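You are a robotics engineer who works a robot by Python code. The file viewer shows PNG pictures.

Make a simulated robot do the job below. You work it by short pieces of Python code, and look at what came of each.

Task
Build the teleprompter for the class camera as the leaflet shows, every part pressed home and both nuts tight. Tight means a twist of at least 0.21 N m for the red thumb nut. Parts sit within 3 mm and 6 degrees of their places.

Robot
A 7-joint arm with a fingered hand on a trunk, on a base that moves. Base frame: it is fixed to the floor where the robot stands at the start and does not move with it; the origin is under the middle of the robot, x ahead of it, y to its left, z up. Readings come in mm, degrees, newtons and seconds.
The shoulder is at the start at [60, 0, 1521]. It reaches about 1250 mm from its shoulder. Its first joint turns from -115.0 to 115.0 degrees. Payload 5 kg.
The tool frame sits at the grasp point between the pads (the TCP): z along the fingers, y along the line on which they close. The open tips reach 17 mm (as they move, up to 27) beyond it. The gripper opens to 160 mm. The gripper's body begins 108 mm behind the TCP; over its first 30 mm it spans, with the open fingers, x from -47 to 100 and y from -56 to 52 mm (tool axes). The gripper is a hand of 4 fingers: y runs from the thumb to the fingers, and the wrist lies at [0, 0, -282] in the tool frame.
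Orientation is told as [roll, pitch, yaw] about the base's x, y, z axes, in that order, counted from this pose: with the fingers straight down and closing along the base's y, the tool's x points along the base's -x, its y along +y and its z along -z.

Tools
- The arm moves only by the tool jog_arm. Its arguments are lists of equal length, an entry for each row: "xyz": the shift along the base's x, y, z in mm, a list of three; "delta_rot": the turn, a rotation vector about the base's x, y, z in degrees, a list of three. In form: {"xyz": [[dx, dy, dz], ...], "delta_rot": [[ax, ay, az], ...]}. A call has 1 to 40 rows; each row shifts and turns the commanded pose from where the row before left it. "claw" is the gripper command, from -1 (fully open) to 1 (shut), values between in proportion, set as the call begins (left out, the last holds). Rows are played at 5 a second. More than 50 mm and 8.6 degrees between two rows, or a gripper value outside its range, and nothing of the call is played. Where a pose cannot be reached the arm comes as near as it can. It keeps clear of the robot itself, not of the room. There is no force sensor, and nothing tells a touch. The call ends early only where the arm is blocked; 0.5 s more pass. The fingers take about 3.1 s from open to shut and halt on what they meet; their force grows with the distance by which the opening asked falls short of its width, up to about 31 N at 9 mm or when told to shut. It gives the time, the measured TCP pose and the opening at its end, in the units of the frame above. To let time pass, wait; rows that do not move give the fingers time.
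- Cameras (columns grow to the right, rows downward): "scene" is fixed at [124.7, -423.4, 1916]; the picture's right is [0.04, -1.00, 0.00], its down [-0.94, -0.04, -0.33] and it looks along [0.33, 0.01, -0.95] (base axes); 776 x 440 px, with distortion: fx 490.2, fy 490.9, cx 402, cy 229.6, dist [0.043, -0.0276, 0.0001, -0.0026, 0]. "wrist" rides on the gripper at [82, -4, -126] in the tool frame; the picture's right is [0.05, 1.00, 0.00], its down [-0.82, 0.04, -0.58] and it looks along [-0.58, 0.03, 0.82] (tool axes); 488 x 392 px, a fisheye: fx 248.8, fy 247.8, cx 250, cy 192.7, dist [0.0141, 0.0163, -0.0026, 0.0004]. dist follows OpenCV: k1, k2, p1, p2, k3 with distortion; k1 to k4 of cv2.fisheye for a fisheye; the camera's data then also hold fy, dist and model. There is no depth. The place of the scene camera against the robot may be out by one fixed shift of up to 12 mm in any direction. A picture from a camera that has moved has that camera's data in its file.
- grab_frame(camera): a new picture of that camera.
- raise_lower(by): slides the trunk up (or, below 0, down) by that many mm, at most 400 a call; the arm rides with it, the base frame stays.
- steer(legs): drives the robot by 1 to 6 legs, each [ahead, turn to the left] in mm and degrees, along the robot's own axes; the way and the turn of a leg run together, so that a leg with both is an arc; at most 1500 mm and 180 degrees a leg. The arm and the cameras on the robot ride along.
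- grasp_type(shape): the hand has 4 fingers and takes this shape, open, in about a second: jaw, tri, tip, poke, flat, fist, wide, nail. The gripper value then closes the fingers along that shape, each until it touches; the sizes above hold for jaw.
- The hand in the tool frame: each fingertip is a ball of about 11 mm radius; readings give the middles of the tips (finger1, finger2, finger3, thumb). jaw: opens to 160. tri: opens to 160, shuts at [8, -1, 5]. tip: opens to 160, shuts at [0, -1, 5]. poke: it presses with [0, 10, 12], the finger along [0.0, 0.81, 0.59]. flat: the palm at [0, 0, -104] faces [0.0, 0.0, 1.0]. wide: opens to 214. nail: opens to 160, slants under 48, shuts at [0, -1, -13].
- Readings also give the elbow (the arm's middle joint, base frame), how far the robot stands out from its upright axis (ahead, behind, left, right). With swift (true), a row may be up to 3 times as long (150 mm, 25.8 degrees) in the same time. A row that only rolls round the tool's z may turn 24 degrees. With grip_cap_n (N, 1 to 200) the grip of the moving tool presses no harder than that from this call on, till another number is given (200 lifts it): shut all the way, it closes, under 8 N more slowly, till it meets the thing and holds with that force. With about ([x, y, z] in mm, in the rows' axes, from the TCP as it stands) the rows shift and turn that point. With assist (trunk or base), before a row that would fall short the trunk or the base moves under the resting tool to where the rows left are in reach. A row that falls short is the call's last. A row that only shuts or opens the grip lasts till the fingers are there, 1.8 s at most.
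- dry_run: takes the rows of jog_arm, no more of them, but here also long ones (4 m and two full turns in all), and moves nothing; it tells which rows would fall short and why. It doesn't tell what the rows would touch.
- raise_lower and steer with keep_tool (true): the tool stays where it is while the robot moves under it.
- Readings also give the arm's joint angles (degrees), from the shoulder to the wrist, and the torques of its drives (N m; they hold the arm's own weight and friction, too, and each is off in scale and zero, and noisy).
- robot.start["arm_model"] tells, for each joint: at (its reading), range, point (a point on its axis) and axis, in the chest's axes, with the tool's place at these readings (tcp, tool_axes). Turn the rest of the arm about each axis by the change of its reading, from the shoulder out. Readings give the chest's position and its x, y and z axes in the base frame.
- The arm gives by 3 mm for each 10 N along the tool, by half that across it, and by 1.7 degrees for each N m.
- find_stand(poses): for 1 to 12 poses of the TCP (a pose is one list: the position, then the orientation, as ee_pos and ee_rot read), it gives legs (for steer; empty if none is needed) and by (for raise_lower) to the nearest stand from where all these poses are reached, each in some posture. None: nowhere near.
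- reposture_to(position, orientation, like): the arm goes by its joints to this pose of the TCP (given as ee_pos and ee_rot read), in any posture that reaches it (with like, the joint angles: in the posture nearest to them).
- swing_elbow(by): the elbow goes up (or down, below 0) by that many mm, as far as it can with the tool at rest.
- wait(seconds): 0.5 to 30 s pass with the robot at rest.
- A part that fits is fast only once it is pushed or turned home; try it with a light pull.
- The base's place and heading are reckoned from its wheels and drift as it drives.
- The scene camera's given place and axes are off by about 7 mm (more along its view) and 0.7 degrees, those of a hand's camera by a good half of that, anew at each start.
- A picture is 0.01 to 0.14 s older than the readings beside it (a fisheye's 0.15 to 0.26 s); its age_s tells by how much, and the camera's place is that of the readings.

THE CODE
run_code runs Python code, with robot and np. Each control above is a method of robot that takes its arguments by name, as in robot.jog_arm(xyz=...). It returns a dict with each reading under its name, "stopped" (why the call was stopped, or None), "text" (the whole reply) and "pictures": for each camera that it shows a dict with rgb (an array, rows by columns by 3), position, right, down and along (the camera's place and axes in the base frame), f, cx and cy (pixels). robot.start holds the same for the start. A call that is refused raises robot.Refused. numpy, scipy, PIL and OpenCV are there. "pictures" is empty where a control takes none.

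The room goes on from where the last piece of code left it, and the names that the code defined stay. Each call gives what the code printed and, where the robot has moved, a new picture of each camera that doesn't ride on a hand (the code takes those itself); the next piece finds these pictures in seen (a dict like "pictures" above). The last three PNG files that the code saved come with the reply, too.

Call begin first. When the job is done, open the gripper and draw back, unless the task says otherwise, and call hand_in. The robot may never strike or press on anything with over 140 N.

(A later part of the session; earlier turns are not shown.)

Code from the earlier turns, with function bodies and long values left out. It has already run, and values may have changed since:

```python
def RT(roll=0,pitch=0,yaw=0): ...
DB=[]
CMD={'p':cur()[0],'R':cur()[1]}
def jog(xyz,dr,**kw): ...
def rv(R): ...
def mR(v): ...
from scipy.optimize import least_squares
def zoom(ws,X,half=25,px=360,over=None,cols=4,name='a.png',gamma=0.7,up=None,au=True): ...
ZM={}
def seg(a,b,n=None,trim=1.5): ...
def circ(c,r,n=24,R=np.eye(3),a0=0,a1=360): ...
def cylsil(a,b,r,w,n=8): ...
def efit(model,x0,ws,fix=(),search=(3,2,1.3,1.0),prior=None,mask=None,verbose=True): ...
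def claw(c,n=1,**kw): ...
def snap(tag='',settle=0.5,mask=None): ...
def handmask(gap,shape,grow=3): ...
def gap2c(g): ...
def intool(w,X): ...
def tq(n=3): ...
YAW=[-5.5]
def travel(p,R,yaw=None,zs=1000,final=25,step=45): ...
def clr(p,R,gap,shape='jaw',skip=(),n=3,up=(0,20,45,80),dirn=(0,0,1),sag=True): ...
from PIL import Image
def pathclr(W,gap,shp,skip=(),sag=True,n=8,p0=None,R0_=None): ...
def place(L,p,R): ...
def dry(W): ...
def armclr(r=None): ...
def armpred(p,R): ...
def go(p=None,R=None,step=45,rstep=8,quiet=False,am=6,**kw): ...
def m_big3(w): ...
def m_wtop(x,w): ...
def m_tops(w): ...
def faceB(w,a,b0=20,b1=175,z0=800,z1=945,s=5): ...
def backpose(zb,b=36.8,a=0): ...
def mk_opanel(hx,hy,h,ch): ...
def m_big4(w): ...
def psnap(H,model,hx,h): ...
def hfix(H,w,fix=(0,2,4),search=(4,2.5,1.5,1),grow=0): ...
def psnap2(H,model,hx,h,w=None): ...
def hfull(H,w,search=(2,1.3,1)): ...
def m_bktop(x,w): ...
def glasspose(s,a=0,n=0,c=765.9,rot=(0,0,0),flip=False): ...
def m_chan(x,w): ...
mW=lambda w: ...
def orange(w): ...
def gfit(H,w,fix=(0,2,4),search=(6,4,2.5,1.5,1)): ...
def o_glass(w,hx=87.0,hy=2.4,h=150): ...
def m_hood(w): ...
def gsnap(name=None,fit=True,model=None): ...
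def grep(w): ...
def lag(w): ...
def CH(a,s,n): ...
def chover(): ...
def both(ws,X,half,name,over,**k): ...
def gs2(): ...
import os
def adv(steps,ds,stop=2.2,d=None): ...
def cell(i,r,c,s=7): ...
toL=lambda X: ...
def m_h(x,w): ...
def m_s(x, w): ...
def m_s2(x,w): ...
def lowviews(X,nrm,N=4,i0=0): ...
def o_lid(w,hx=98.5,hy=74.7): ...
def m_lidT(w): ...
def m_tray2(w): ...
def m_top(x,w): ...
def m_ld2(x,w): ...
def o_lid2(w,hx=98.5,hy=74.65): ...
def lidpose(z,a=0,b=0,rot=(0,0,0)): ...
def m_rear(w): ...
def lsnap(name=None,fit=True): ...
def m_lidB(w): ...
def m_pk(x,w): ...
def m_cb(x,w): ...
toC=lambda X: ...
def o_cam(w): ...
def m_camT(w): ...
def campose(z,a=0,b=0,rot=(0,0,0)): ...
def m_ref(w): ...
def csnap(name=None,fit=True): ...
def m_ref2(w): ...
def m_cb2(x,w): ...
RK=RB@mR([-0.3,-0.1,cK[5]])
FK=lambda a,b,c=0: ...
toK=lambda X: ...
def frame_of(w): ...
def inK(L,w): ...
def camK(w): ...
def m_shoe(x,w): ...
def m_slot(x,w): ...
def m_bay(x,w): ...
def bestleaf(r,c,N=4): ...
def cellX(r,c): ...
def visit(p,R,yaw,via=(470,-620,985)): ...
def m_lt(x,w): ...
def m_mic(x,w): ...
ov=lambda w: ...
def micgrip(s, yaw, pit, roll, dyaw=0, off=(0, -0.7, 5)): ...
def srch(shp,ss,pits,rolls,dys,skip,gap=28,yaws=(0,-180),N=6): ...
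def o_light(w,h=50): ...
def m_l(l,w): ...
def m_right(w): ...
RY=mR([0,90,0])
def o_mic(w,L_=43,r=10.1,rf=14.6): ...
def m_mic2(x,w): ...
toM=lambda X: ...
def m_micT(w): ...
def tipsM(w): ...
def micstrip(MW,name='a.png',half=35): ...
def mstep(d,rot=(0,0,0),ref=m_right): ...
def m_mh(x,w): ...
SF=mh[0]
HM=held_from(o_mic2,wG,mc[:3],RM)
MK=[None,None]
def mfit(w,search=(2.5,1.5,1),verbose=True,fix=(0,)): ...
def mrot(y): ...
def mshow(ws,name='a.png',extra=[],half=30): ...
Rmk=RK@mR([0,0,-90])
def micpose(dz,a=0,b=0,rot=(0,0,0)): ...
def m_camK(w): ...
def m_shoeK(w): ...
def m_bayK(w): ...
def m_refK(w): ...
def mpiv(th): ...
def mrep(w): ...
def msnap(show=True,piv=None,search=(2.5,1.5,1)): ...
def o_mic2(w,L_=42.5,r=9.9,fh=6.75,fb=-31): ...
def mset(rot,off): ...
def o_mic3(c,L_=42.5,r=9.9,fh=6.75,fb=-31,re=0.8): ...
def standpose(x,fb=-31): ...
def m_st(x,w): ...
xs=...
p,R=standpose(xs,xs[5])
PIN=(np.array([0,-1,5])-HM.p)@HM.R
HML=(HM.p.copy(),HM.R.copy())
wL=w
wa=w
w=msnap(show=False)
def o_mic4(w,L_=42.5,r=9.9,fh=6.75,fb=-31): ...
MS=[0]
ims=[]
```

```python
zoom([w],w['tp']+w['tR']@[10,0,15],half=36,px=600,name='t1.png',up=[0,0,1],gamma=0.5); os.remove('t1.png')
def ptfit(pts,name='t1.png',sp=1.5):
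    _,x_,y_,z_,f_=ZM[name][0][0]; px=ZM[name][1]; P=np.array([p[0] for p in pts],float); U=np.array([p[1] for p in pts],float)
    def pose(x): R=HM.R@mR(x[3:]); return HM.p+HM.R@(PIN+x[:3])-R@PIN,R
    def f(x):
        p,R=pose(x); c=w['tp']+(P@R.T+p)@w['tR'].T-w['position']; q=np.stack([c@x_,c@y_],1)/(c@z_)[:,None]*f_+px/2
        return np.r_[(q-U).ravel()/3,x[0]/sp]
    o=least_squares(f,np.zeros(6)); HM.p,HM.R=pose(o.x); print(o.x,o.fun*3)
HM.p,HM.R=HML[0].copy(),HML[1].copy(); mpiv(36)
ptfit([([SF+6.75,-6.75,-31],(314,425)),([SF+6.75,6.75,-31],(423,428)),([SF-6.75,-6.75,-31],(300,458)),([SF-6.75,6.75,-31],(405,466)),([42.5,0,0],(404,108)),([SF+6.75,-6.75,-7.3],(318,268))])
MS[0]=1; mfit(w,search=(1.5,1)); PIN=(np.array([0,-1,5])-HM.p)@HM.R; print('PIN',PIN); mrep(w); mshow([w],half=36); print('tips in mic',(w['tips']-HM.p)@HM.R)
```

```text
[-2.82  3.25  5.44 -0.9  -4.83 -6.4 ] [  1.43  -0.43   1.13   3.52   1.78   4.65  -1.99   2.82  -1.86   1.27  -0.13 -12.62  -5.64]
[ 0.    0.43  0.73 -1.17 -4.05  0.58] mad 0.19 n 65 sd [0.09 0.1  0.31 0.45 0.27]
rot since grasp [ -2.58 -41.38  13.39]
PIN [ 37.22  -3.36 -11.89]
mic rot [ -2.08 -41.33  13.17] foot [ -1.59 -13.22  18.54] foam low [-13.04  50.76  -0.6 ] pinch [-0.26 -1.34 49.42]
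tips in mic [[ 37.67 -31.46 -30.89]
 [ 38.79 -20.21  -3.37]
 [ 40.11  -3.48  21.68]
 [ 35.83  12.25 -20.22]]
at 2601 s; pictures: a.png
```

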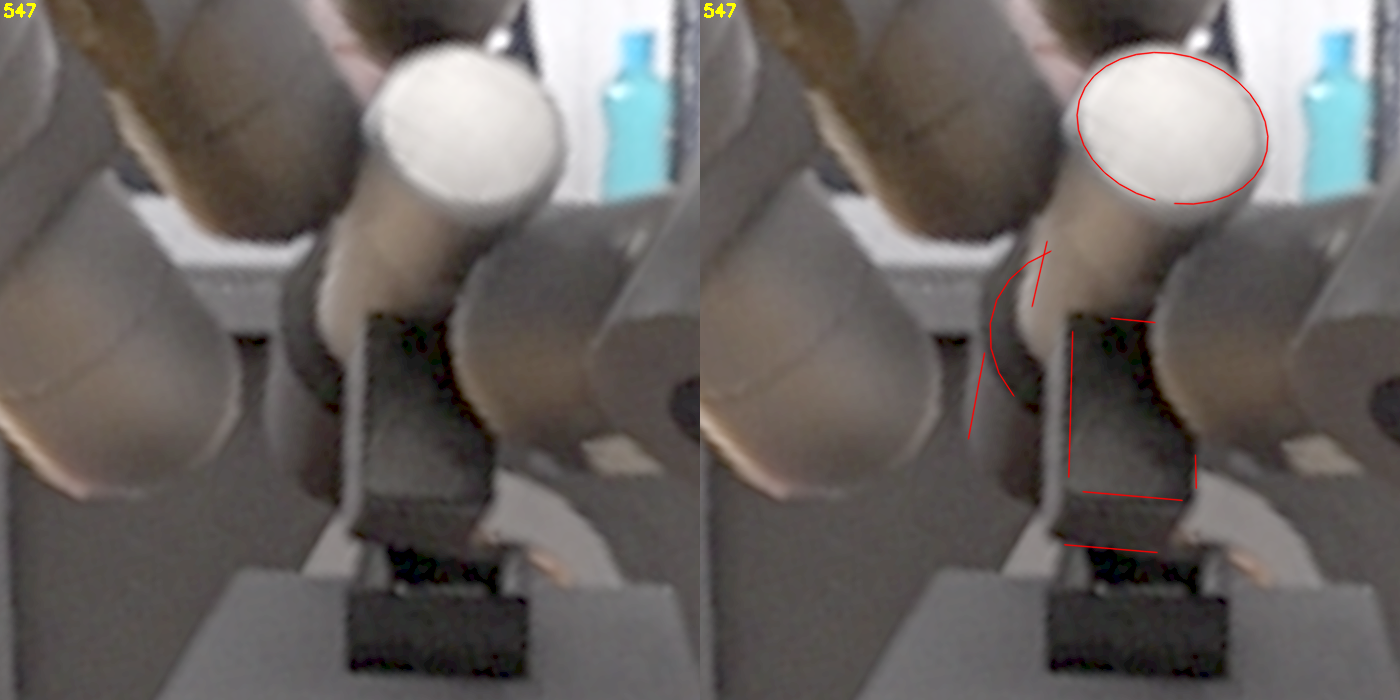

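```python
MPTS=np.array([[s,r_*np.cos(t),r_*np.sin(t)] for s,r_ in((-43,6),(-36,14.6),(-18,14.6),(0,14.6),(20,10),(42,10)) for t in np.linspace(0,6.283,25)]+[[SF+a,b,-31] for a in(-6.75,6.75) for b in(-6.75,6.75)])
def restpose(xy,th,yaw,z0=783.0):
    R=mR([0,0,yaw])@mR([0,-th,0]); low=(MPTS@R.T)[:,2].min(); return np.array([xy[0],xy[1],z0-low]),R
thr=np.degrees(np.arctan2(16.4,36+5.65)); print('rest angle',thr)
yawm=np.degrees(np.arctan2(Rmk[1,0],Rmk[0,0])); print(yawm)
for th in(22,26,30,34,41):
    p,R=restpose((520,-60),th,yawm); pt,Rt=HM.toolpose(p,R); print(th,pt,clr(pt,Rt,14,'jaw',up=(0,),sag=False),armpred(pt,Rt),dry([(CMD['p']+[-200,0,0],CMD['R']),(pt+[0,0,30],Rt),(pt,Rt)])[:60])
```

```text
rest angle 21.492412219201192
-93.63200213761085
22 [ 513.57 -103.4   814.77] [(-30.2, 'table'), (-18.6, 'rim3'), (18.3, 'khold')] (240.8, 'shelf') every row is in reach
fingertips at the last pose, as now be
26 [ 513.6  -102.96  819.69] [(-15.4, 'rim3'), (-15.0, 'table'), (42.0, 'khold')] (230.0, 'shelf') every row is in reach
fingertips at the last pose, as now be
30 [ 513.64 -102.31  824.43] [(-7.9, 'rim3'), (0.1, 'table'), (62.1, 'base')] (221.5, 'shelf') every row is in reach
fingertips at the last pose, as now be
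34 [ 513.69 -101.46  828.97] [(5.5, 'rim3'), (15.2, 'table'), (64.9, 'base')] (215.4, 'shelf') every row is in reach
fingertips at the last pose, as now be
41 [513.82 -99.48 836.36] [(23.8, 'table'), (31.1, 'rim3'), (71.1, 'base')] (210.3, 'shelf') every row is in reach
fingertips at the last pose, as now be
at 2601 s; pictures: scene
```

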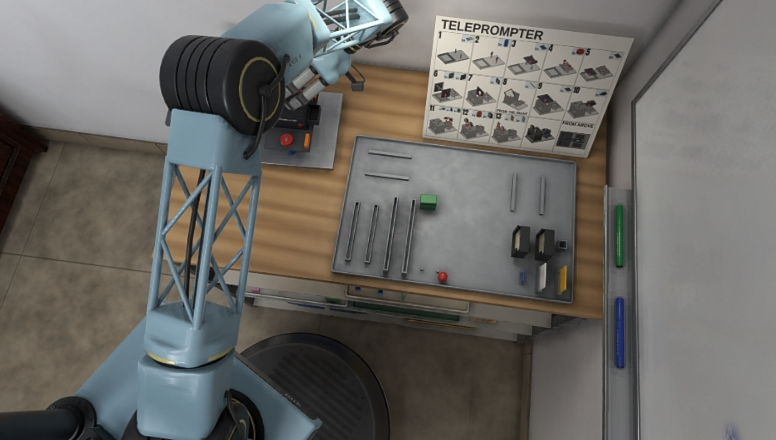

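```python
T=w['tips']; AX=(T[1]-T[3])/np.linalg.norm(T[1]-T[3]); PC=(T[1]+T[3])/2; HMC=(HM.p.copy(),HM.R.copy())
def pivoted(ph,H=None):
    p,R=H or HMC; Q=mR(AX*ph); return PC+Q@(p-PC),Q@R
for ph in(-12,-15,-18,-21):
    hp,hR=pivoted(ph); p,R=restpose((530,-30),thr,yawm); Rt=R@hR.T; pt=p-Rt@hp
    p0=pt+Rt@HMC[0]; R0m=Rt@HMC[1]; low=(p0+MPTS@R0m.T)[:,2].min()
    print(ph,pt,clr(pt,Rt,14,'jaw',up=(0,),sag=False),'first contact dz %.1f'%(783-low),'rot from now',rv(Rt@w['tR'].T),'theta0 %.1f'%np.degrees(np.arcsin(R0m[2,0])))
```

```text
-12 [524.07 -73.03 814.96] [(-3.7, 'table'), (3.8, 'rim3'), (47.1, 'base')] first contact dz 11.9 rot from now [ 9.49 -3.99 -6.62] theta0 32.0
-15 [524.19 -72.9  815.15] [(2.9, 'table'), (9.9, 'rim3'), (46.5, 'base')] first contact dz 14.6 rot from now [ 6.88 -3.58 -5.19] theta0 34.6
-18 [524.31 -72.75 815.34] [(3.8, 'table'), (17.0, 'rim3'), (45.9, 'base')] first contact dz 17.3 rot from now [ 4.27 -3.17 -3.77] theta0 37.2
-21 [524.43 -72.6  815.51] [(4.6, 'table'), (24.6, 'rim3'), (45.4, 'base')] first contact dz 19.8 rot from now [ 1.67 -2.76 -2.34] theta0 39.8
at 2601 s; pictures: none, as the robot has not moved
```

```python
hp,hR=pivoted(-19.5); p,R=restpose((530,-30),thr,yawm); Rtb=R@hR.T; ptb=p-Rtb@hp
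def smooth(P,Rn=None,vmax=14):
    """one call, eased polyline through the points P"""
    pts=np.array([CMD['p']]+list(P),float); seg_=np.linalg.norm(np.diff(pts,axis=0),axis=1); S=np.r_[0,np.cumsum(seg_)]
    n=min(40,int(np.ceil(S[-1]/vmax*1.5))+2); t=np.linspace(0,1,n+1); u=(3*t**2-2*t**3)
    Q=np.c_[[np.interp(u*S[-1],S,pts[:,i]) for i in range(3)]].T; d=rv((CMD['R'] if Rn is None else Rn)@CMD['R'].T)
    r=jog([list(map(float,x)) for x in np.diff(Q,axis=0)],[list(map(float,d*x)) for x in np.diff(u)])
    if r['stopped']: raise RuntimeError(r['stopped'])
    return r
c=CMD['p'].copy(); e=w['cmd_p']-w['tp']
P=[c+[0,0,8],c+RK@[-40,0,10],c+RK@[-150,0,5],np.array([545,-80,910]),ptb+e+[0,0,50],ptb+e+[0,0,25]]
print(pathclr([(x,Rtb) for x in P],14,'jaw',sag=False))
smooth(P,(Rtb@w['tR'].T)@w['cmd_R'],vmax=18); w=snap(); print(w['gap'],w['tips'].ravel(),w['tp']-ptb); mshow([w],half=40)
```

```text
[(22.0, 'shoeB'), (29.5, 'shoeB'), (38.1, 'camB'), (66.2, 'nutN'), (53.3, 'table'), (28.3, 'table')]
12.5 [ 29.9  15.    5.7   0.   16.6   6.2 -29.7  14.9   5.8   0.1 -18.7   3.7] [-0.04 -3.12 23.78]
at 2608 s; pictures: scene, a.png
```

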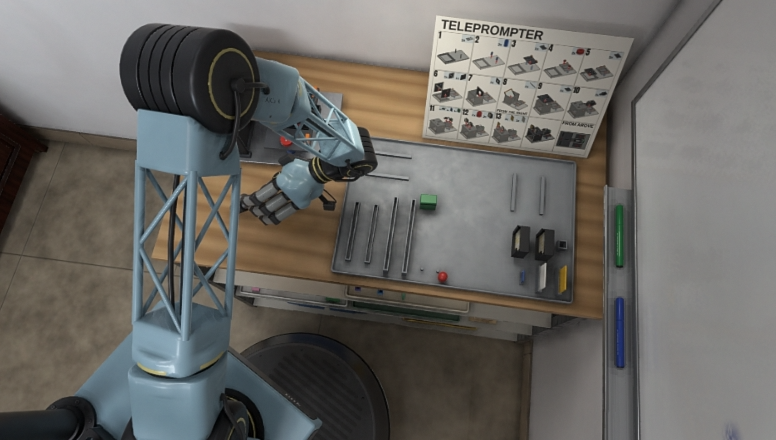

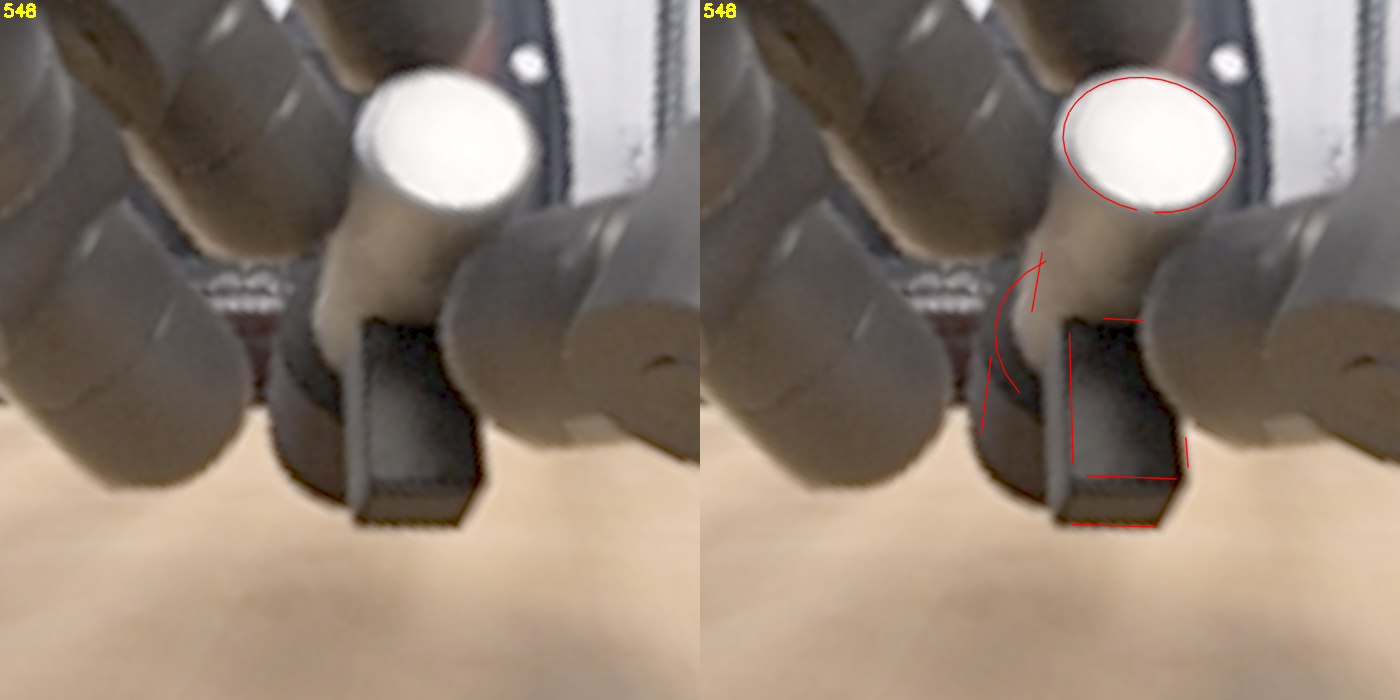

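```python
go(CMD['p']+RK@[0,0,-5],step=2,quiet=True); go(CMD['p']+RK@[-3,-6,-10],step=2,quiet=True); w=snap()
HM.p,HM.R=pivoted(-11); mshow([w],half=40); print(w['gap'],w['tips'].ravel(),w['tp']-ptb,w['tq'])
```

```text
12.5 [ 29.9  15.    5.7   0.   16.6   6.2 -29.7  14.9   5.8   0.1 -18.7   3.7] [-4.3  -7.97  8.81] [ -0.08 -40.07  -4.24  -5.47   0.37   1.29  -0.17]
at 2611 s; pictures: scene, a.png
```

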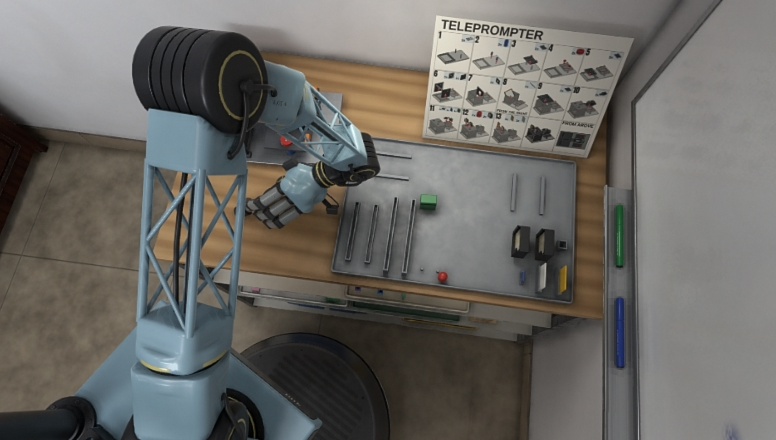

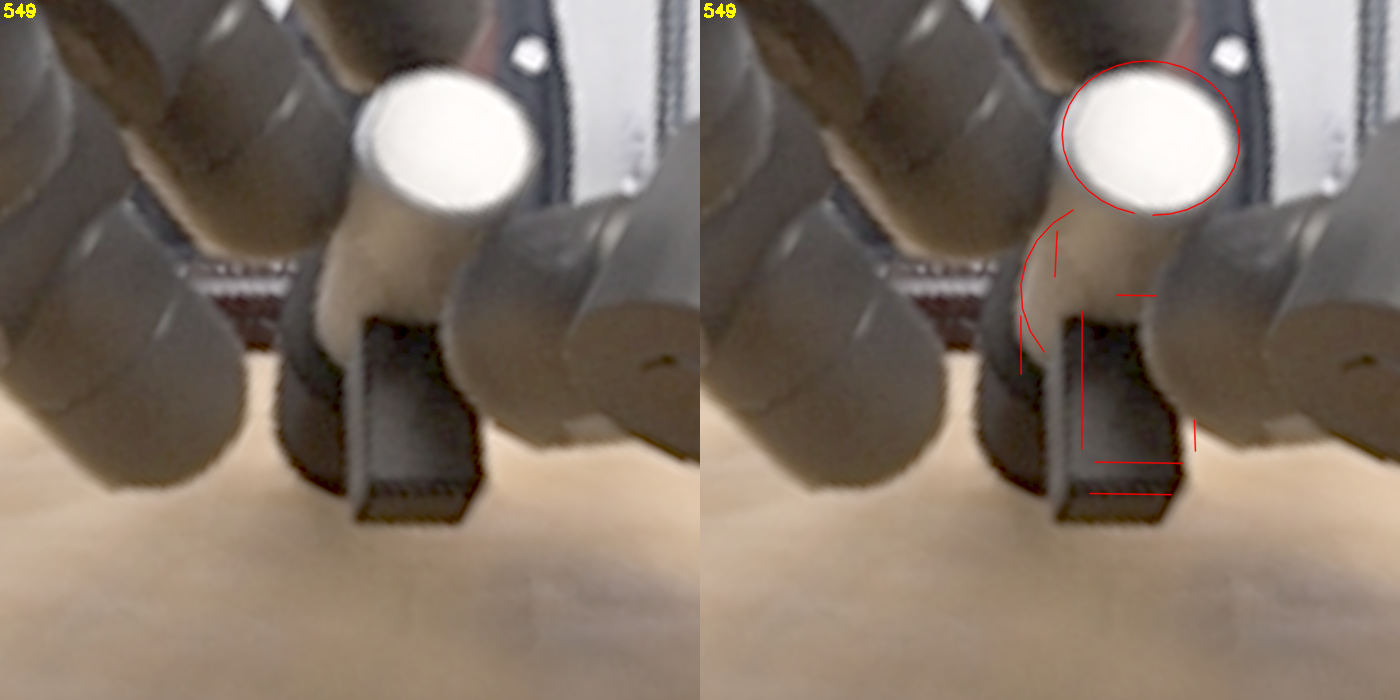

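```python
def o_mic5(w,L_=42.5,r=9.9,fh=6.75,fb=-31):
    return [circ([L_-0.5,0,0],r-0.4,32,RY),circ([-36,0,0],14.6,14,RY,-95,-30),cylsil([3,0,0],[18,0,0],r,w,6)[1],cylsil([-33,0,0],[-2,0,0],14.6,w,10)[1],seg([SF+fh,-fh,fb],[SF+fh,fh,fb],8),seg([SF+fh,-fh,fb],[SF+fh,-fh,-10],10),seg([SF+fh,fh,fb],[SF+fh,fh,-24],5),seg([SF-fh,-fh,fb],[SF-fh,fh,fb],10),seg([SF+fh,-5,-9.],[SF+fh,3,-9.],5),seg([SF-fh,fh,fb],[SF+fh,fh,fb],6),seg([SF-fh,-fh,fb],[SF-fh,-fh,-27],3)]
HM.model=o_mic5
for v in (DB[548],w):
    HM.p,HM.R=HMC[0].copy(),HMC[1].copy(); mfit(v,search=(2.5,1.5,1),fix=()); mfit(v,search=(1.5,1),fix=())
    p,R=HM.world(v); Z=(p+MPTS@R.T)[:,2]; print('theta %.1f roll %.1f'%(np.degrees(np.arcsin(R[2,0])),np.degrees(np.arcsin(R[2,1]))),'foam low',Z[:-4].min(),'foot',Z[-4:],'PIN',(PC-HM.p)@HM.R)
mshow([w],half=40); print(np.round(np.linalg.norm(((w['tips']-HM.p)@HM.R)[:,1:],axis=1),1),(w['tips']-HM.p)@HM.R)
```

```text
[ 3.14 -1.43 -2.48 -0.72  1.63 -0.46] mad 0.17 n 84 sd [0.32 0.09 0.27 0.24 0.32 0.15]
rot since grasp [ -3.28 -39.85  12.63]
[-0.16  0.03  0.16  0.08 -0.2   0.02] mad 0.17 n 83 sd [0.32 0.1  0.27 0.25 0.33 0.15]
rot since grasp [ -3.2  -40.04  12.68]
theta 36.9 roll -3.3 foam low 789.8976056946827 foot [802.22 801.43 810.32 809.53] PIN [34.25 -2.64 -9.54]
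[ 2.42 -1.02 -1.87  0.66  1.94  0.63] mad 0.14 n 86 sd [0.29 0.11 0.24 0.27 0.34 0.15]
rot since grasp [ -2.4  -39.37  14.16]
[ 0.03 -0.   -0.07  0.15  0.16 -0.01] mad 0.16 n 85 sd [0.31 0.12 0.26 0.27 0.38 0.16]
rot since grasp [ -2.27 -39.19  14.19]
theta 36.2 roll -2.8 foam low 775.5849979061843 foot [787.31 786.64 795.28 794.62] PIN [34.79 -2.91 -9.94]
[41.9 17.8 23.7 22.8] [[ 35.55 -30.66 -28.62]
 [ 35.72 -17.74  -1.6 ]
 [ 36.38  -1.96  23.61]
 [ 33.8   13.22 -18.63]]
at 2611 s; pictures: a.png
```

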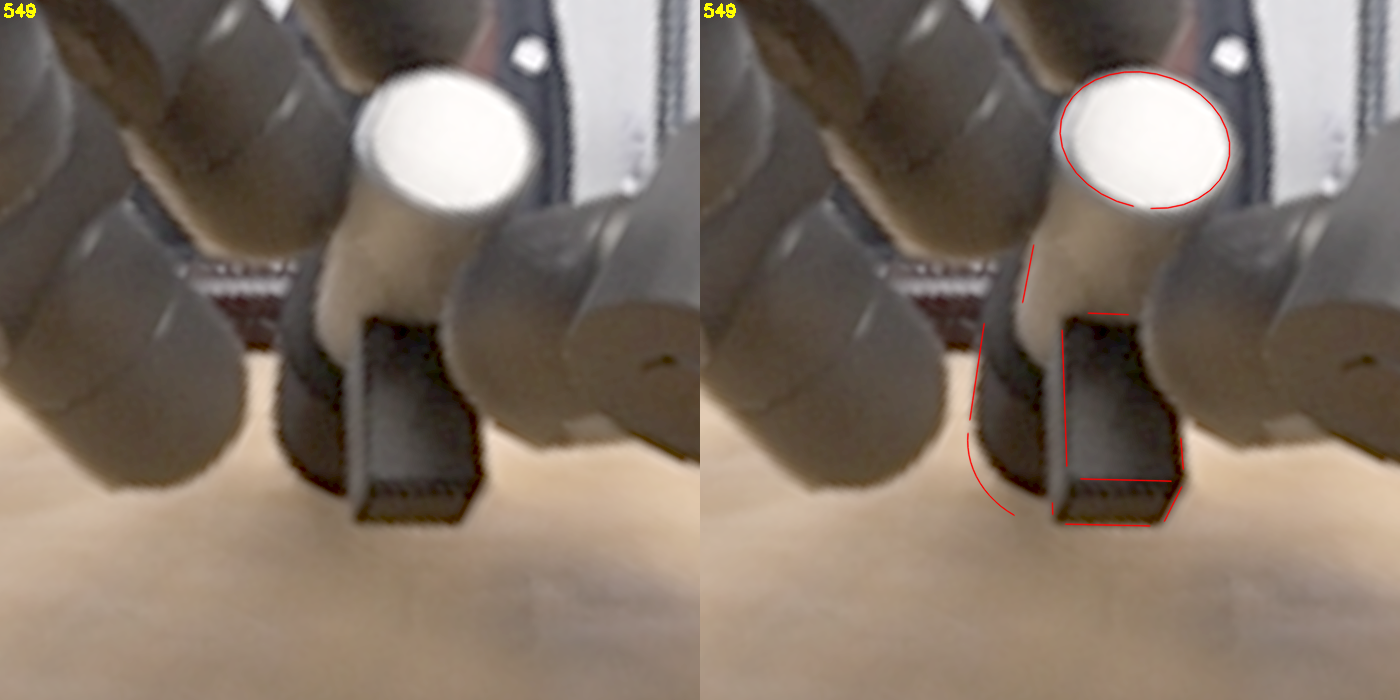

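```python
HMC=(HM.p.copy(),HM.R.copy())
for ph in(0,-8,-14): 
    hp,hR=pivoted(ph); R=w['tR']@hR; print(ph,'theta %.1f roll %.1f yaw %.1f'%(np.degrees(np.arcsin(R[2,0])),np.degrees(np.arcsin(R[2,1])),np.degrees(np.arctan2(R[1,0],R[0,0]))))
go(CMD['p']+RK@[-1.5,-3,-5],step=2,quiet=True); w=snap(); wa=w
HM.p,HM.R=pivoted(-5.5); mfit(w,fix=(0,)); p,R=HM.world(w); Z=(p+MPTS@R.T)[:,2]; print('theta %.1f roll %.1f'%(np.degrees(np.arcsin(R[2,0])),np.degrees(np.arcsin(R[2,1]))),'foam low',Z[:-4].min(),'foot',Z[-4:],'PIN',(PC-HM.p)@HM.R)
mshow([w],half=40); print(w['gap'],w['tips'].ravel(),w['tp']-ptb,w['tq'])
```

```text
0 theta 36.2 roll -2.8 yaw -82.2
-8 theta 29.3 roll -1.1 yaw -87.1
-14 theta 24.1 roll -0.1 yaw -90.3
[ 0.   -0.09 -0.56  0.04  0.32  0.89] mad 0.15 n 82 sd [0.07 0.09 0.26 0.24 0.14]
rot since grasp [ -2.51 -34.1   12.29]
theta 31.1 roll -2.1 foam low 775.9206298881448 foot [783.62 783.14 790.59 790.11] PIN [34.79 -2.78 -9.39]
12.6 [ 29.9  15.    5.7   0.   16.6   6.2 -29.7  14.9   5.8   0.1 -18.7   3.7] [ -4.91 -10.32   4.53] [  0.32 -40.38  -3.01  -5.77   0.23   1.25  -0.09]
at 2613 s; pictures: scene, a.png
```

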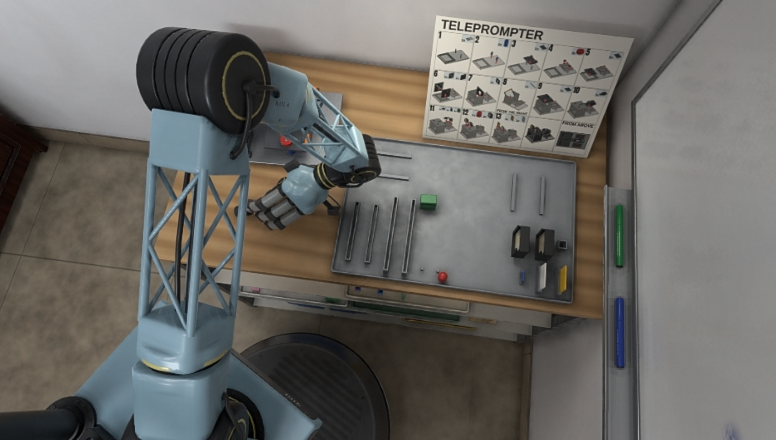

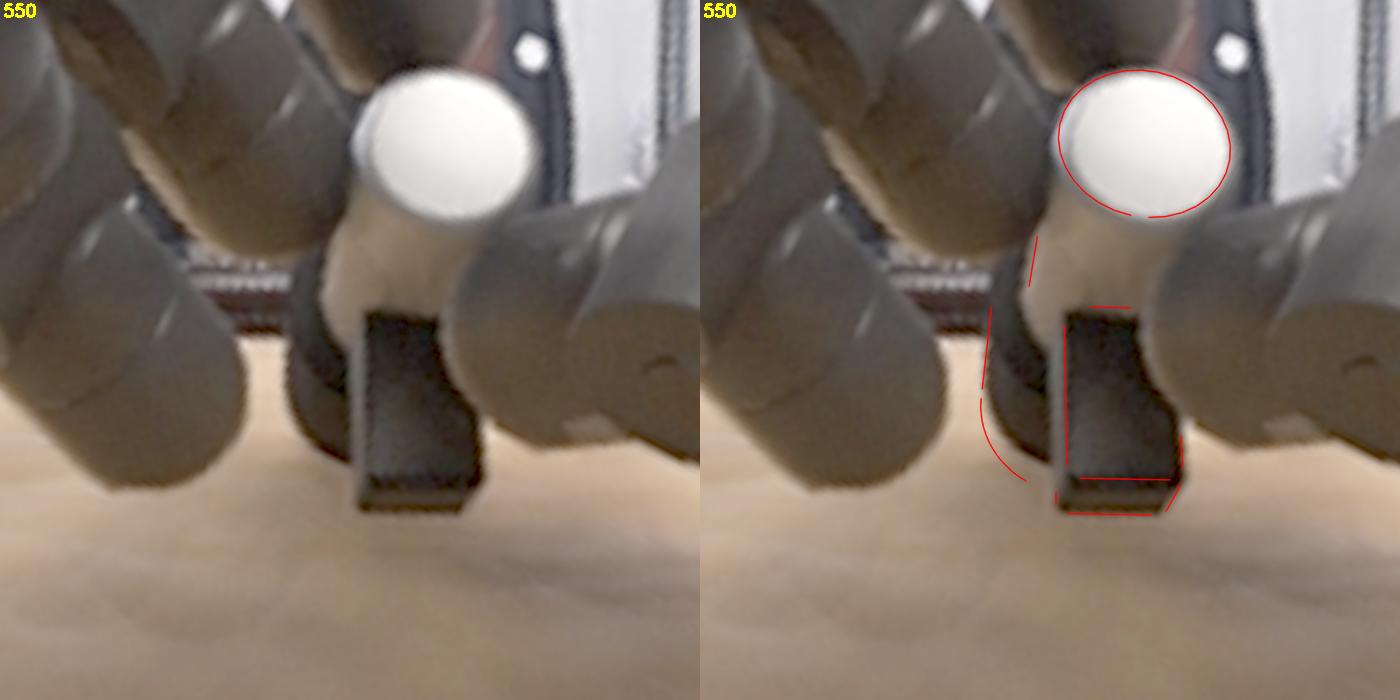

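```python
def tstep(d,ph):
    global HMC
    go(CMD['p']+RK@np.array(d,float),step=2,quiet=True); w=snap(); HMC=(HM.p.copy(),HM.R.copy())
    HM.p,HM.R=pivoted(ph); mfit(w,fix=(0,),verbose=False); p,R=HM.world(w); Z=(p+MPTS@R.T)[:,2]
    print('theta %.1f roll %.1f'%(np.degrees(np.arcsin(R[2,0])),np.degrees(np.arcsin(R[2,1]))),'foam low %.1f'%Z[:-4].min(),'foot',Z[-4:],'PIN',(PC-HM.p)@HM.R,'dz',(w['tp']-ptb)[2],(w['tp']-w['cmd_p'])[2],w['tq'][1]); return w
MW=[w]
for k in range(2): w=tstep([0,-0.5,-1.5],-1.7); MW.append(w)
def wstrip(MW,X,half=30,name='a.png',px=600):
    zoom(MW,X,half=half,px=px,name=name,up=[0,0,1],gamma=0.8)
wstrip(MW,HM.world(w)[0]+HM.world(w)[1]@[5,0,-22])
```

```text
theta 29.5 roll -2.3 foam low 774.9 foot [781.45 780.91 788.1  787.57] PIN [34.8  -2.74 -9.26] dz 2.064124058185712 -0.5597811313408556 -40.17
theta 27.9 roll -2.0 foam low 775.8 foot [781.06 780.59 787.38 786.9 ] PIN [34.79 -2.8  -9.13] dz 1.384190629543241 0.25764649967959485 -39.13
at 2615 s; pictures: scene, a.png
```

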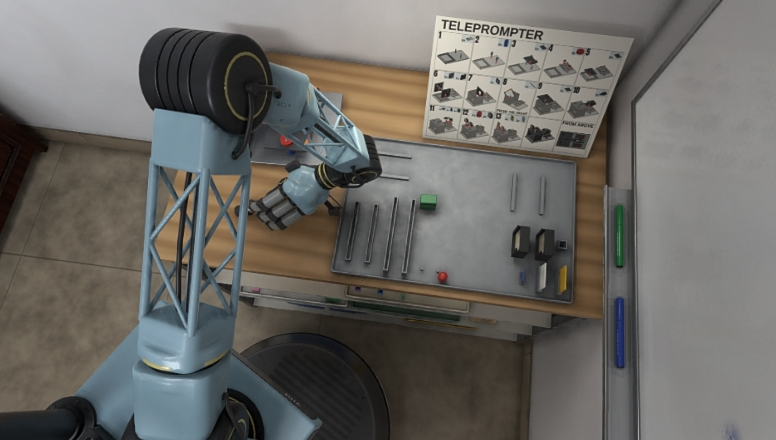

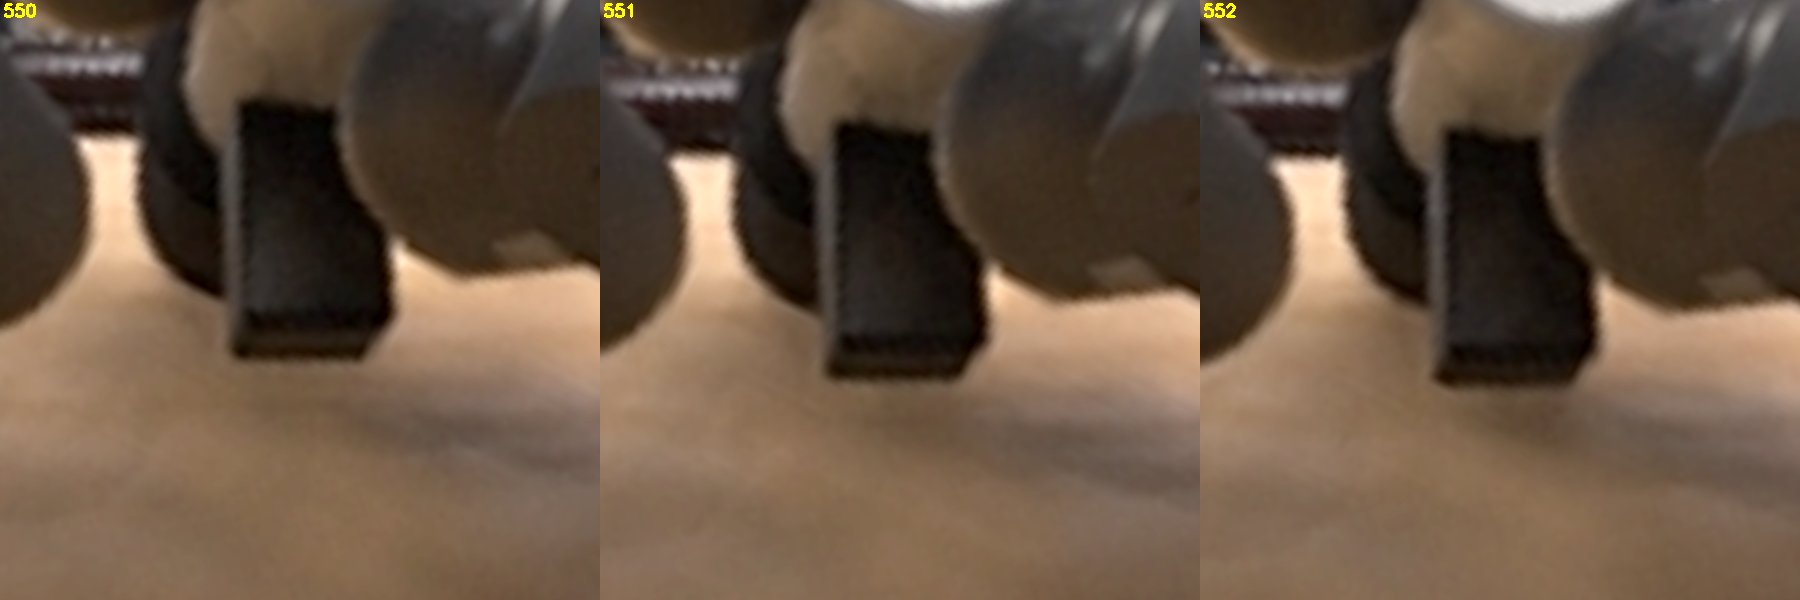

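```python
p,R=HM.world(w); hx=R[:,0]*[1,1,0]; hx/=np.linalg.norm(hx); Q=mR(hx*1.2); Pw=CMD['p']+CMD['R']@PC
go(Pw+Q@(CMD['p']-Pw),Q@CMD['R'],step=2,quiet=True)
MW=[w]
for k in range(2): w=tstep([0,-0.5,-1.3],-1.5); MW.append(w)
wstrip(MW,HM.world(w)[0]+HM.world(w)[1]@[5,0,-22])
```

```text
theta 26.2 roll -0.9 foam low 776.7 foot [780.54 780.32 786.51 786.29] PIN [34.77 -2.76 -8.91] dz 0.6871910212845478 0.8487807478821878 -40.87
theta 25.6 roll -0.7 foam low 777.0 foot [780.29 780.11 786.13 785.96] PIN [34.81 -2.82 -9.33] dz -0.08951522531867795 1.3694386071035751 -39.0
at 2617 s; pictures: scene, a.png
```

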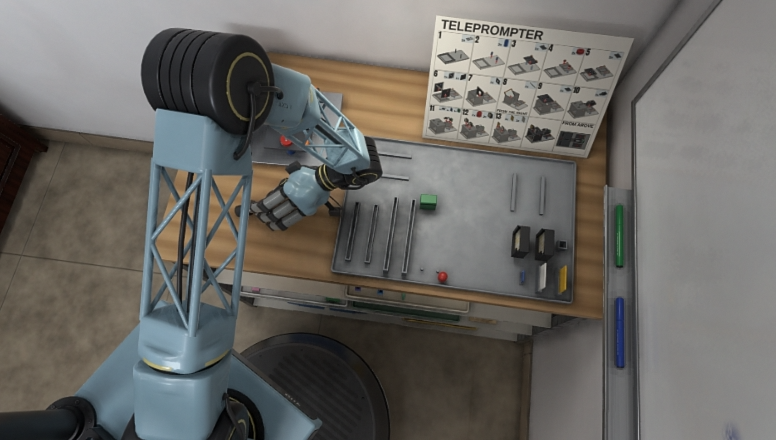

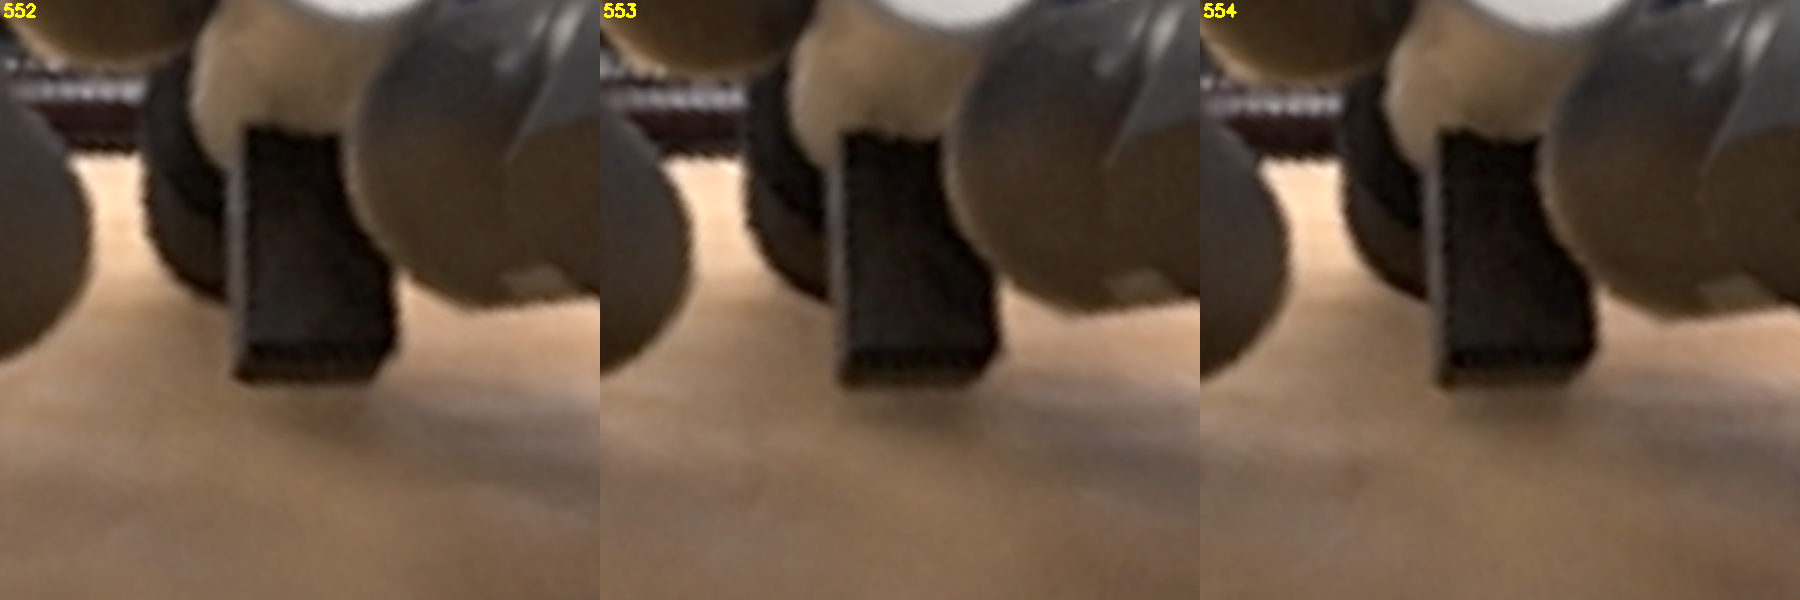

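```python
MW=[w]; print(tq(2))
w=tstep([0,0,-1.2],-0.5); MW.append(w); print(tq(2))
wstrip(MW,HM.world(w)[0]+HM.world(w)[1]@[5,0,-22])
```

```text
[ -0.4  -39.    -2.5   -4.88   0.34   0.91  -0.04]
theta 26.0 roll -1.0 foam low 776.0 foot [779.62 779.37 785.54 785.29] PIN [ 34.84  -3.05 -10.33] dz -1.5514105663884266 1.1075249890632222 -40.0
[ -1.02 -39.88  -2.24  -5.12   0.45   0.99  -0.02]
at 2620 s; pictures: scene, a.png
```

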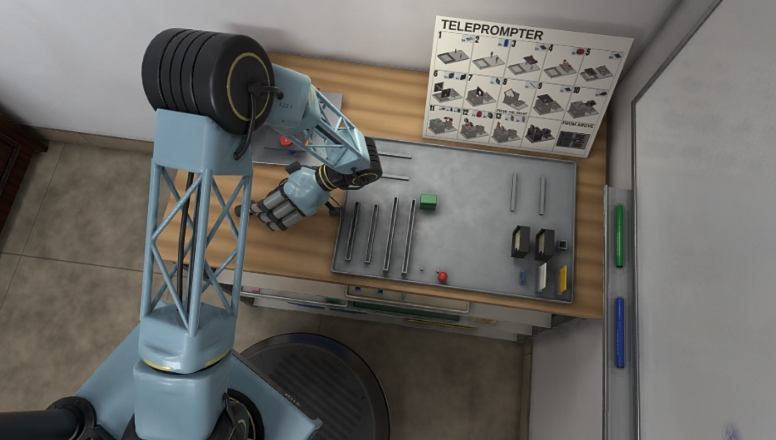

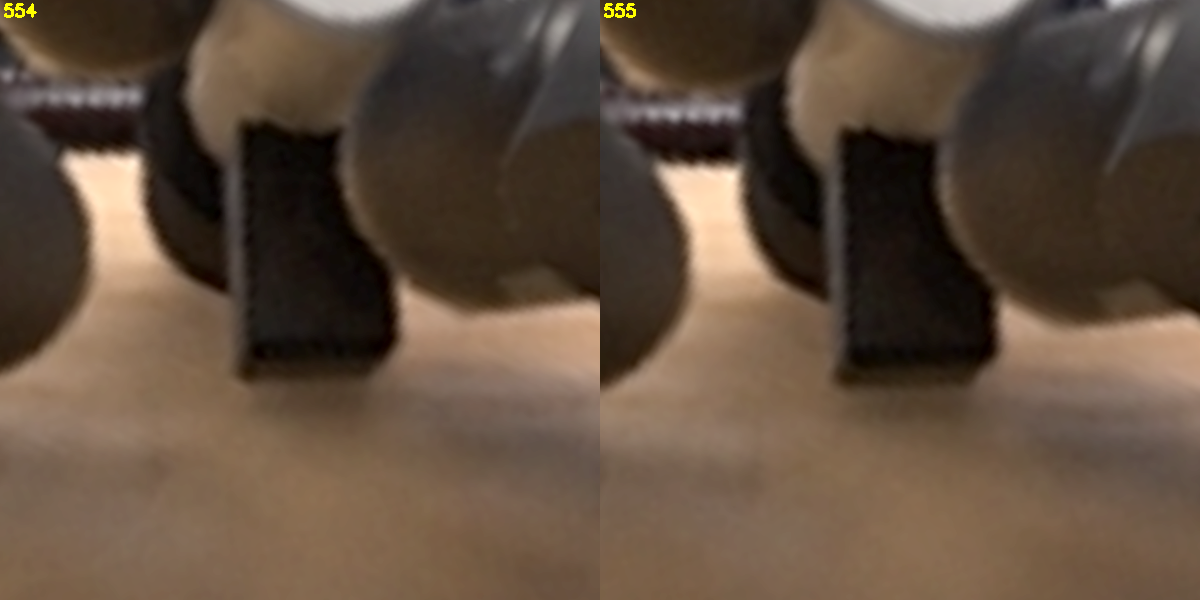

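```python
print((w['tp']+w['tips']@w['tR'].T)[:,2])
pM,RMt=HM.world(w); MW=[w]
claw(gap2c(17),2); w=snap(); MW.append(w); print(w['gap'])
claw(gap2c(26),2); w=snap(); MW.append(w); print(w['gap'],(w['tp']+w['tips']@w['tR'].T)[:,2])
wstrip(MW,pM+RMt@[15,0,-12],half=40)
```

```text
[797.21 818.68 838.88 802.8 ]
16.6
25.6 [800.83 821.95 842.32 798.54]
at 2623 s; pictures: scene, a.png
```

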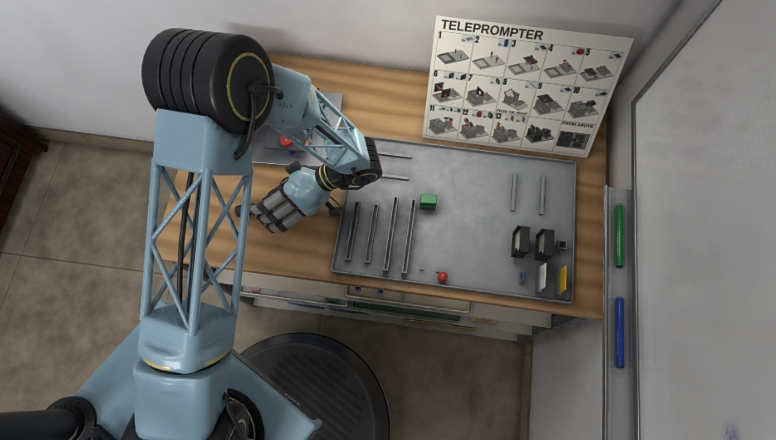

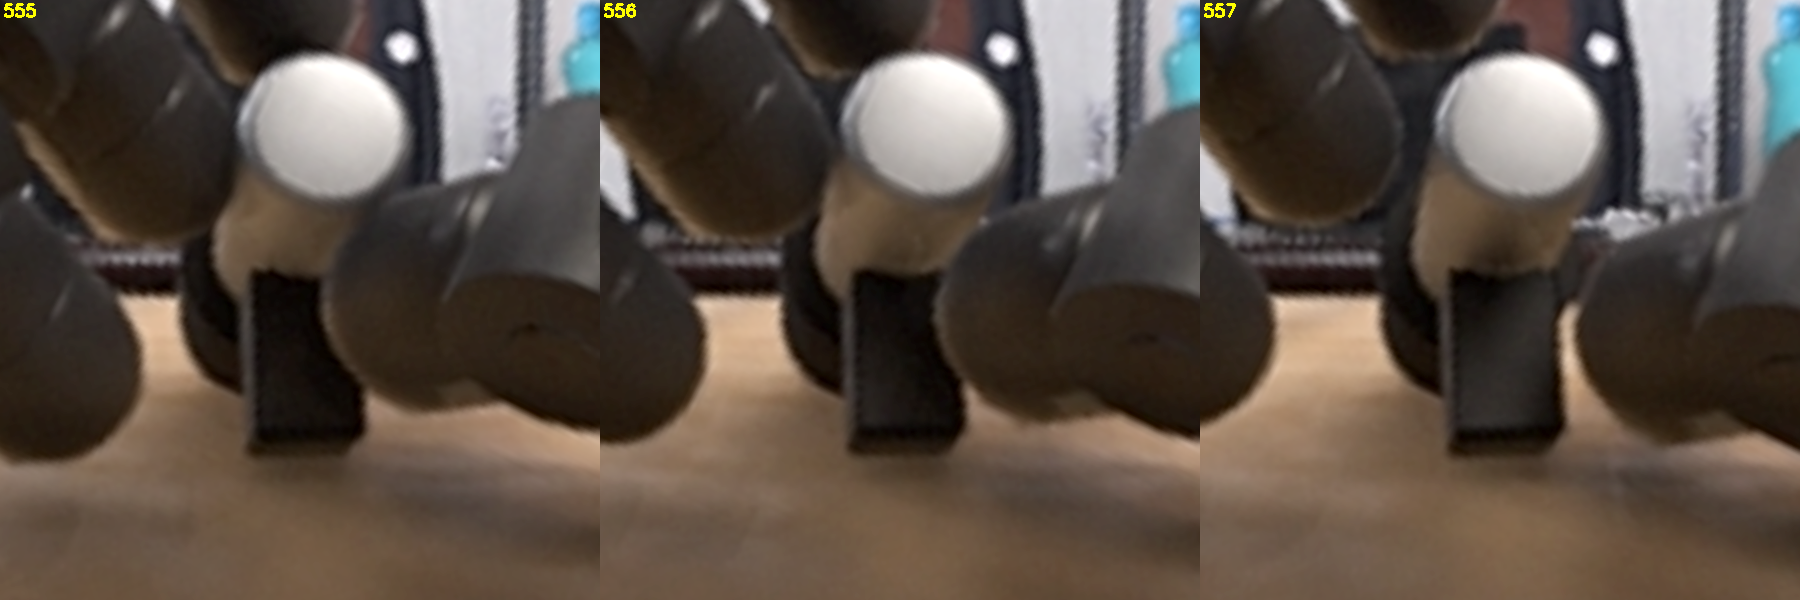

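```python
go(CMD['p']+[0,0,1.5],step=1.5,quiet=True); claw(gap2c(33),2)
go(CMD['p']+RMt[:,0]*32,step=3,quiet=True); w=snap(); wa=w
go(CMD['p']+[0,0,60],step=10,quiet=True); wb=snap()
go([530,-45,930],RT(0,0,-272),step=20,rstep=6,quiet=True); YAW[0]=-272; claw(gap2c(110),3)
TV=[]
for yaw,d in((-272,(0,-25)),(-182,(15,0)),(-92,(0,15)),(-2,(-10,0))):
    R=RT(0,0,yaw); p=np.array([527+d[0],-35+d[1],880]); c=clr(p,R,110); print(c); assert c[0][0]>8
    travel(p,R,yaw=yaw,zs=880,final=20) if not TV or True else None; TV.append(snap())
zoom(TV,pM,half=55,px=470,name='a.png',up=[0,0,1])
```

```text
[(45.9, 'lidB'), (52.5, 'redB'), (58.9, 'redBrail')]
t 2635.8 pos [526.9, -60.6, 879.4] rot [-0.1, 0.4, 88.0] gap 108.5 stop None q [-72.0, 32.3, -35.5, 128.8, 38.0, 29.5, 153.7] elb [287.8, 41.1, 1544.1]
[(55.8, 'lidB'), (61.2, 'redB'), (64.2, 'redBrail')]
t 2639.3 pos [541.7, -37.3, 879.7] rot [0.3, 0.2, 178.2] gap 108.5 stop None q [-55.4, 29.1, -13.1, 126.4, 14.3, 25.7, 87.8] elb [299.0, -28.3, 1558.4]
[(42.9, 'lidB'), (47.4, 'redB'), (53.4, 'redBrail')]
t 2643.1 pos [528.3, -19.9, 881.0] rot [0.0, 0.1, -92.1] gap 108.5 stop None q [-37.5, 28.1, 9.7, 127.8, -10.7, 24.7, 22.9] elb [309.3, -97.8, 1564.4]
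[(78.0, 'table'), (96.7, 'lidB'), (101.3, 'redB')]
t 2646.6 pos [519.2, -34.5, 881.1] rot [-0.1, 0.2, -1.9] gap 108.5 stop None q [-17.1, 30.8, 32.0, 129.5, -35.2, 28.4, -45.9] elb [314.8, -181.4, 1553.2]
at 2647 s; pictures: scene, a.png
```

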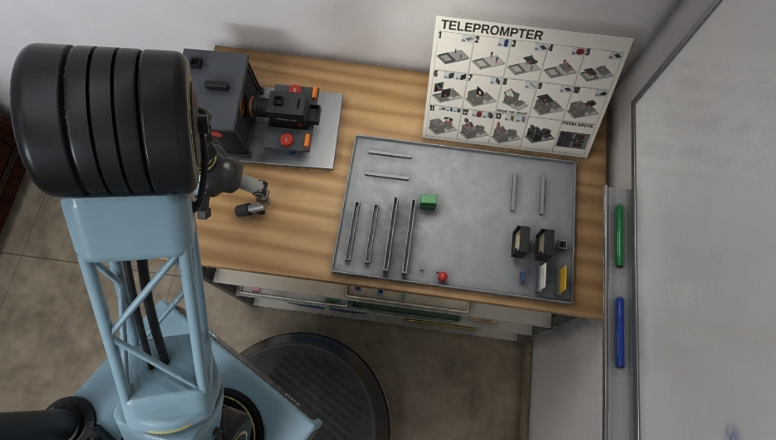

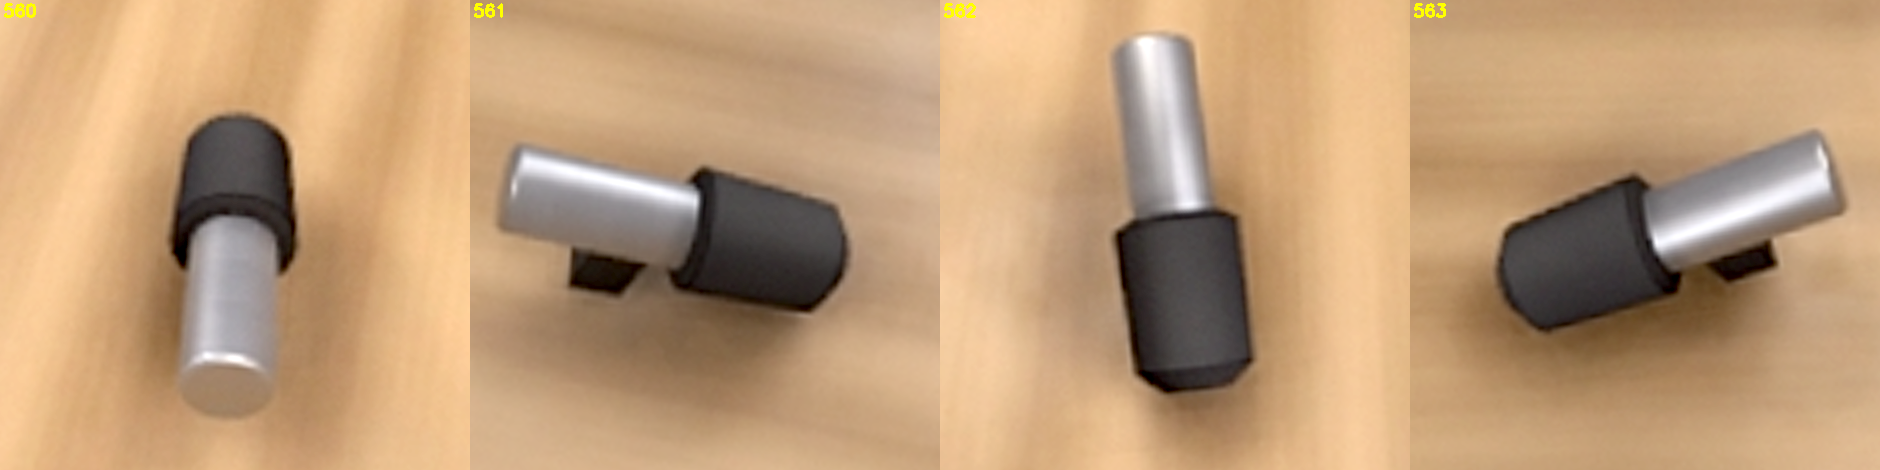

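```python
def o_mic6(w,L_=42.3,r=9.9,rf=14.5,sf=12.4,sn=-34,fb=-31,fh=6.75):
    c=w['position']; out=cylsil([8,0,0],[L_-4,0,0],r,w,10)+cylsil([sn+2,0,0],[-5,0,0],rf,w,10)
    ang=np.degrees(np.arctan2(c[1],-c[2])); 
    if c[2]>40:
        if c[0]>L_: out.append(circ([L_-0.3,0,0],r-0.4,10,RY,ang+125,ang+235))
        else: out.append(circ([L_-0.6,0,0],r-0.2,10,RY,ang-55,ang+55))
        if abs(c[1])>40:
            s=np.sign(c[1])*fh; out+=[seg([sf-fh,s,fb],[sf+fh,s,fb],6),seg([sf+fh,s,fb],[sf+fh,s,fb+9],4),seg([sf-fh,s,fb],[sf-fh,s,fb+7],4)]
    else: out+=[circ([L_-0.3,0,0],r-0.4,20,RY),seg([sf-fh,-fh,fb],[sf-fh,fh,fb],8),seg([sf+fh,fh,fb],[sf+fh,fh,-14],8)]
    return out
def Rm6(x): return mR([0,0,x[3]])@mR([0,-x[4],0])@mR([x[5],0,0])
def m_m6(x,w): R=Rm6(x); return place(o_mic6({'position':R.T@(w['position']-x[:3])},L_=x[6],r=x[7],rf=x[8],sf=x[9],fb=x[10]),x[:3],R)
x0=[*pM,np.degrees(np.arctan2(RMt[1,0],RMt[0,0])),25,0,42.3,9.9,14.5,12.4,-31]
m6=efit(m_m6,x0,TV+[wa],fix=(5,6,7,8,9,10),search=(5,3,2,1.5)); m6=efit(m_m6,m6,TV+[wa],fix=(5,6),search=(2,1.5,1))
ims=[]
for v in TV+[wa]:
    zoom([v],m6[:3],half=55,px=470,name='t1.png',up=[0,0,1],over=[l[0] for l in m_m6(m6,v)]+[(circ([0,0,0],14.5,24,RY)[0]@Rm6(m6).T+m6[:3],(255,0,0)),(circ([-34,0,0],14.5,24,RY)[0]@Rm6(m6).T+m6[:3],(255,0,0))]); ims.append(np.array(Image.open('t1.png')))
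os.remove('t1.png'); ims.append(ims[0]*0); Image.fromarray(np.vstack([np.hstack(ims[:3]),np.hstack(ims[3:])])).save('a.png')
```

```text
[518.74 -49.36 806.66 -85.98  22.91   0.    42.3    9.9   14.5   12.4  -31.  ] mad 0.24 n 296 sd [0.03 0.08 0.09 0.09 0.19]
[518.68 -49.38 806.52 -86.04  22.81   0.    42.3    9.99  14.35  13.61 -30.58] mad 0.24 n 284 sd [0.04 0.1  0.1  0.1  0.2  0.04 0.05 0.24 0.15]
at 2647 s; pictures: a.png
```

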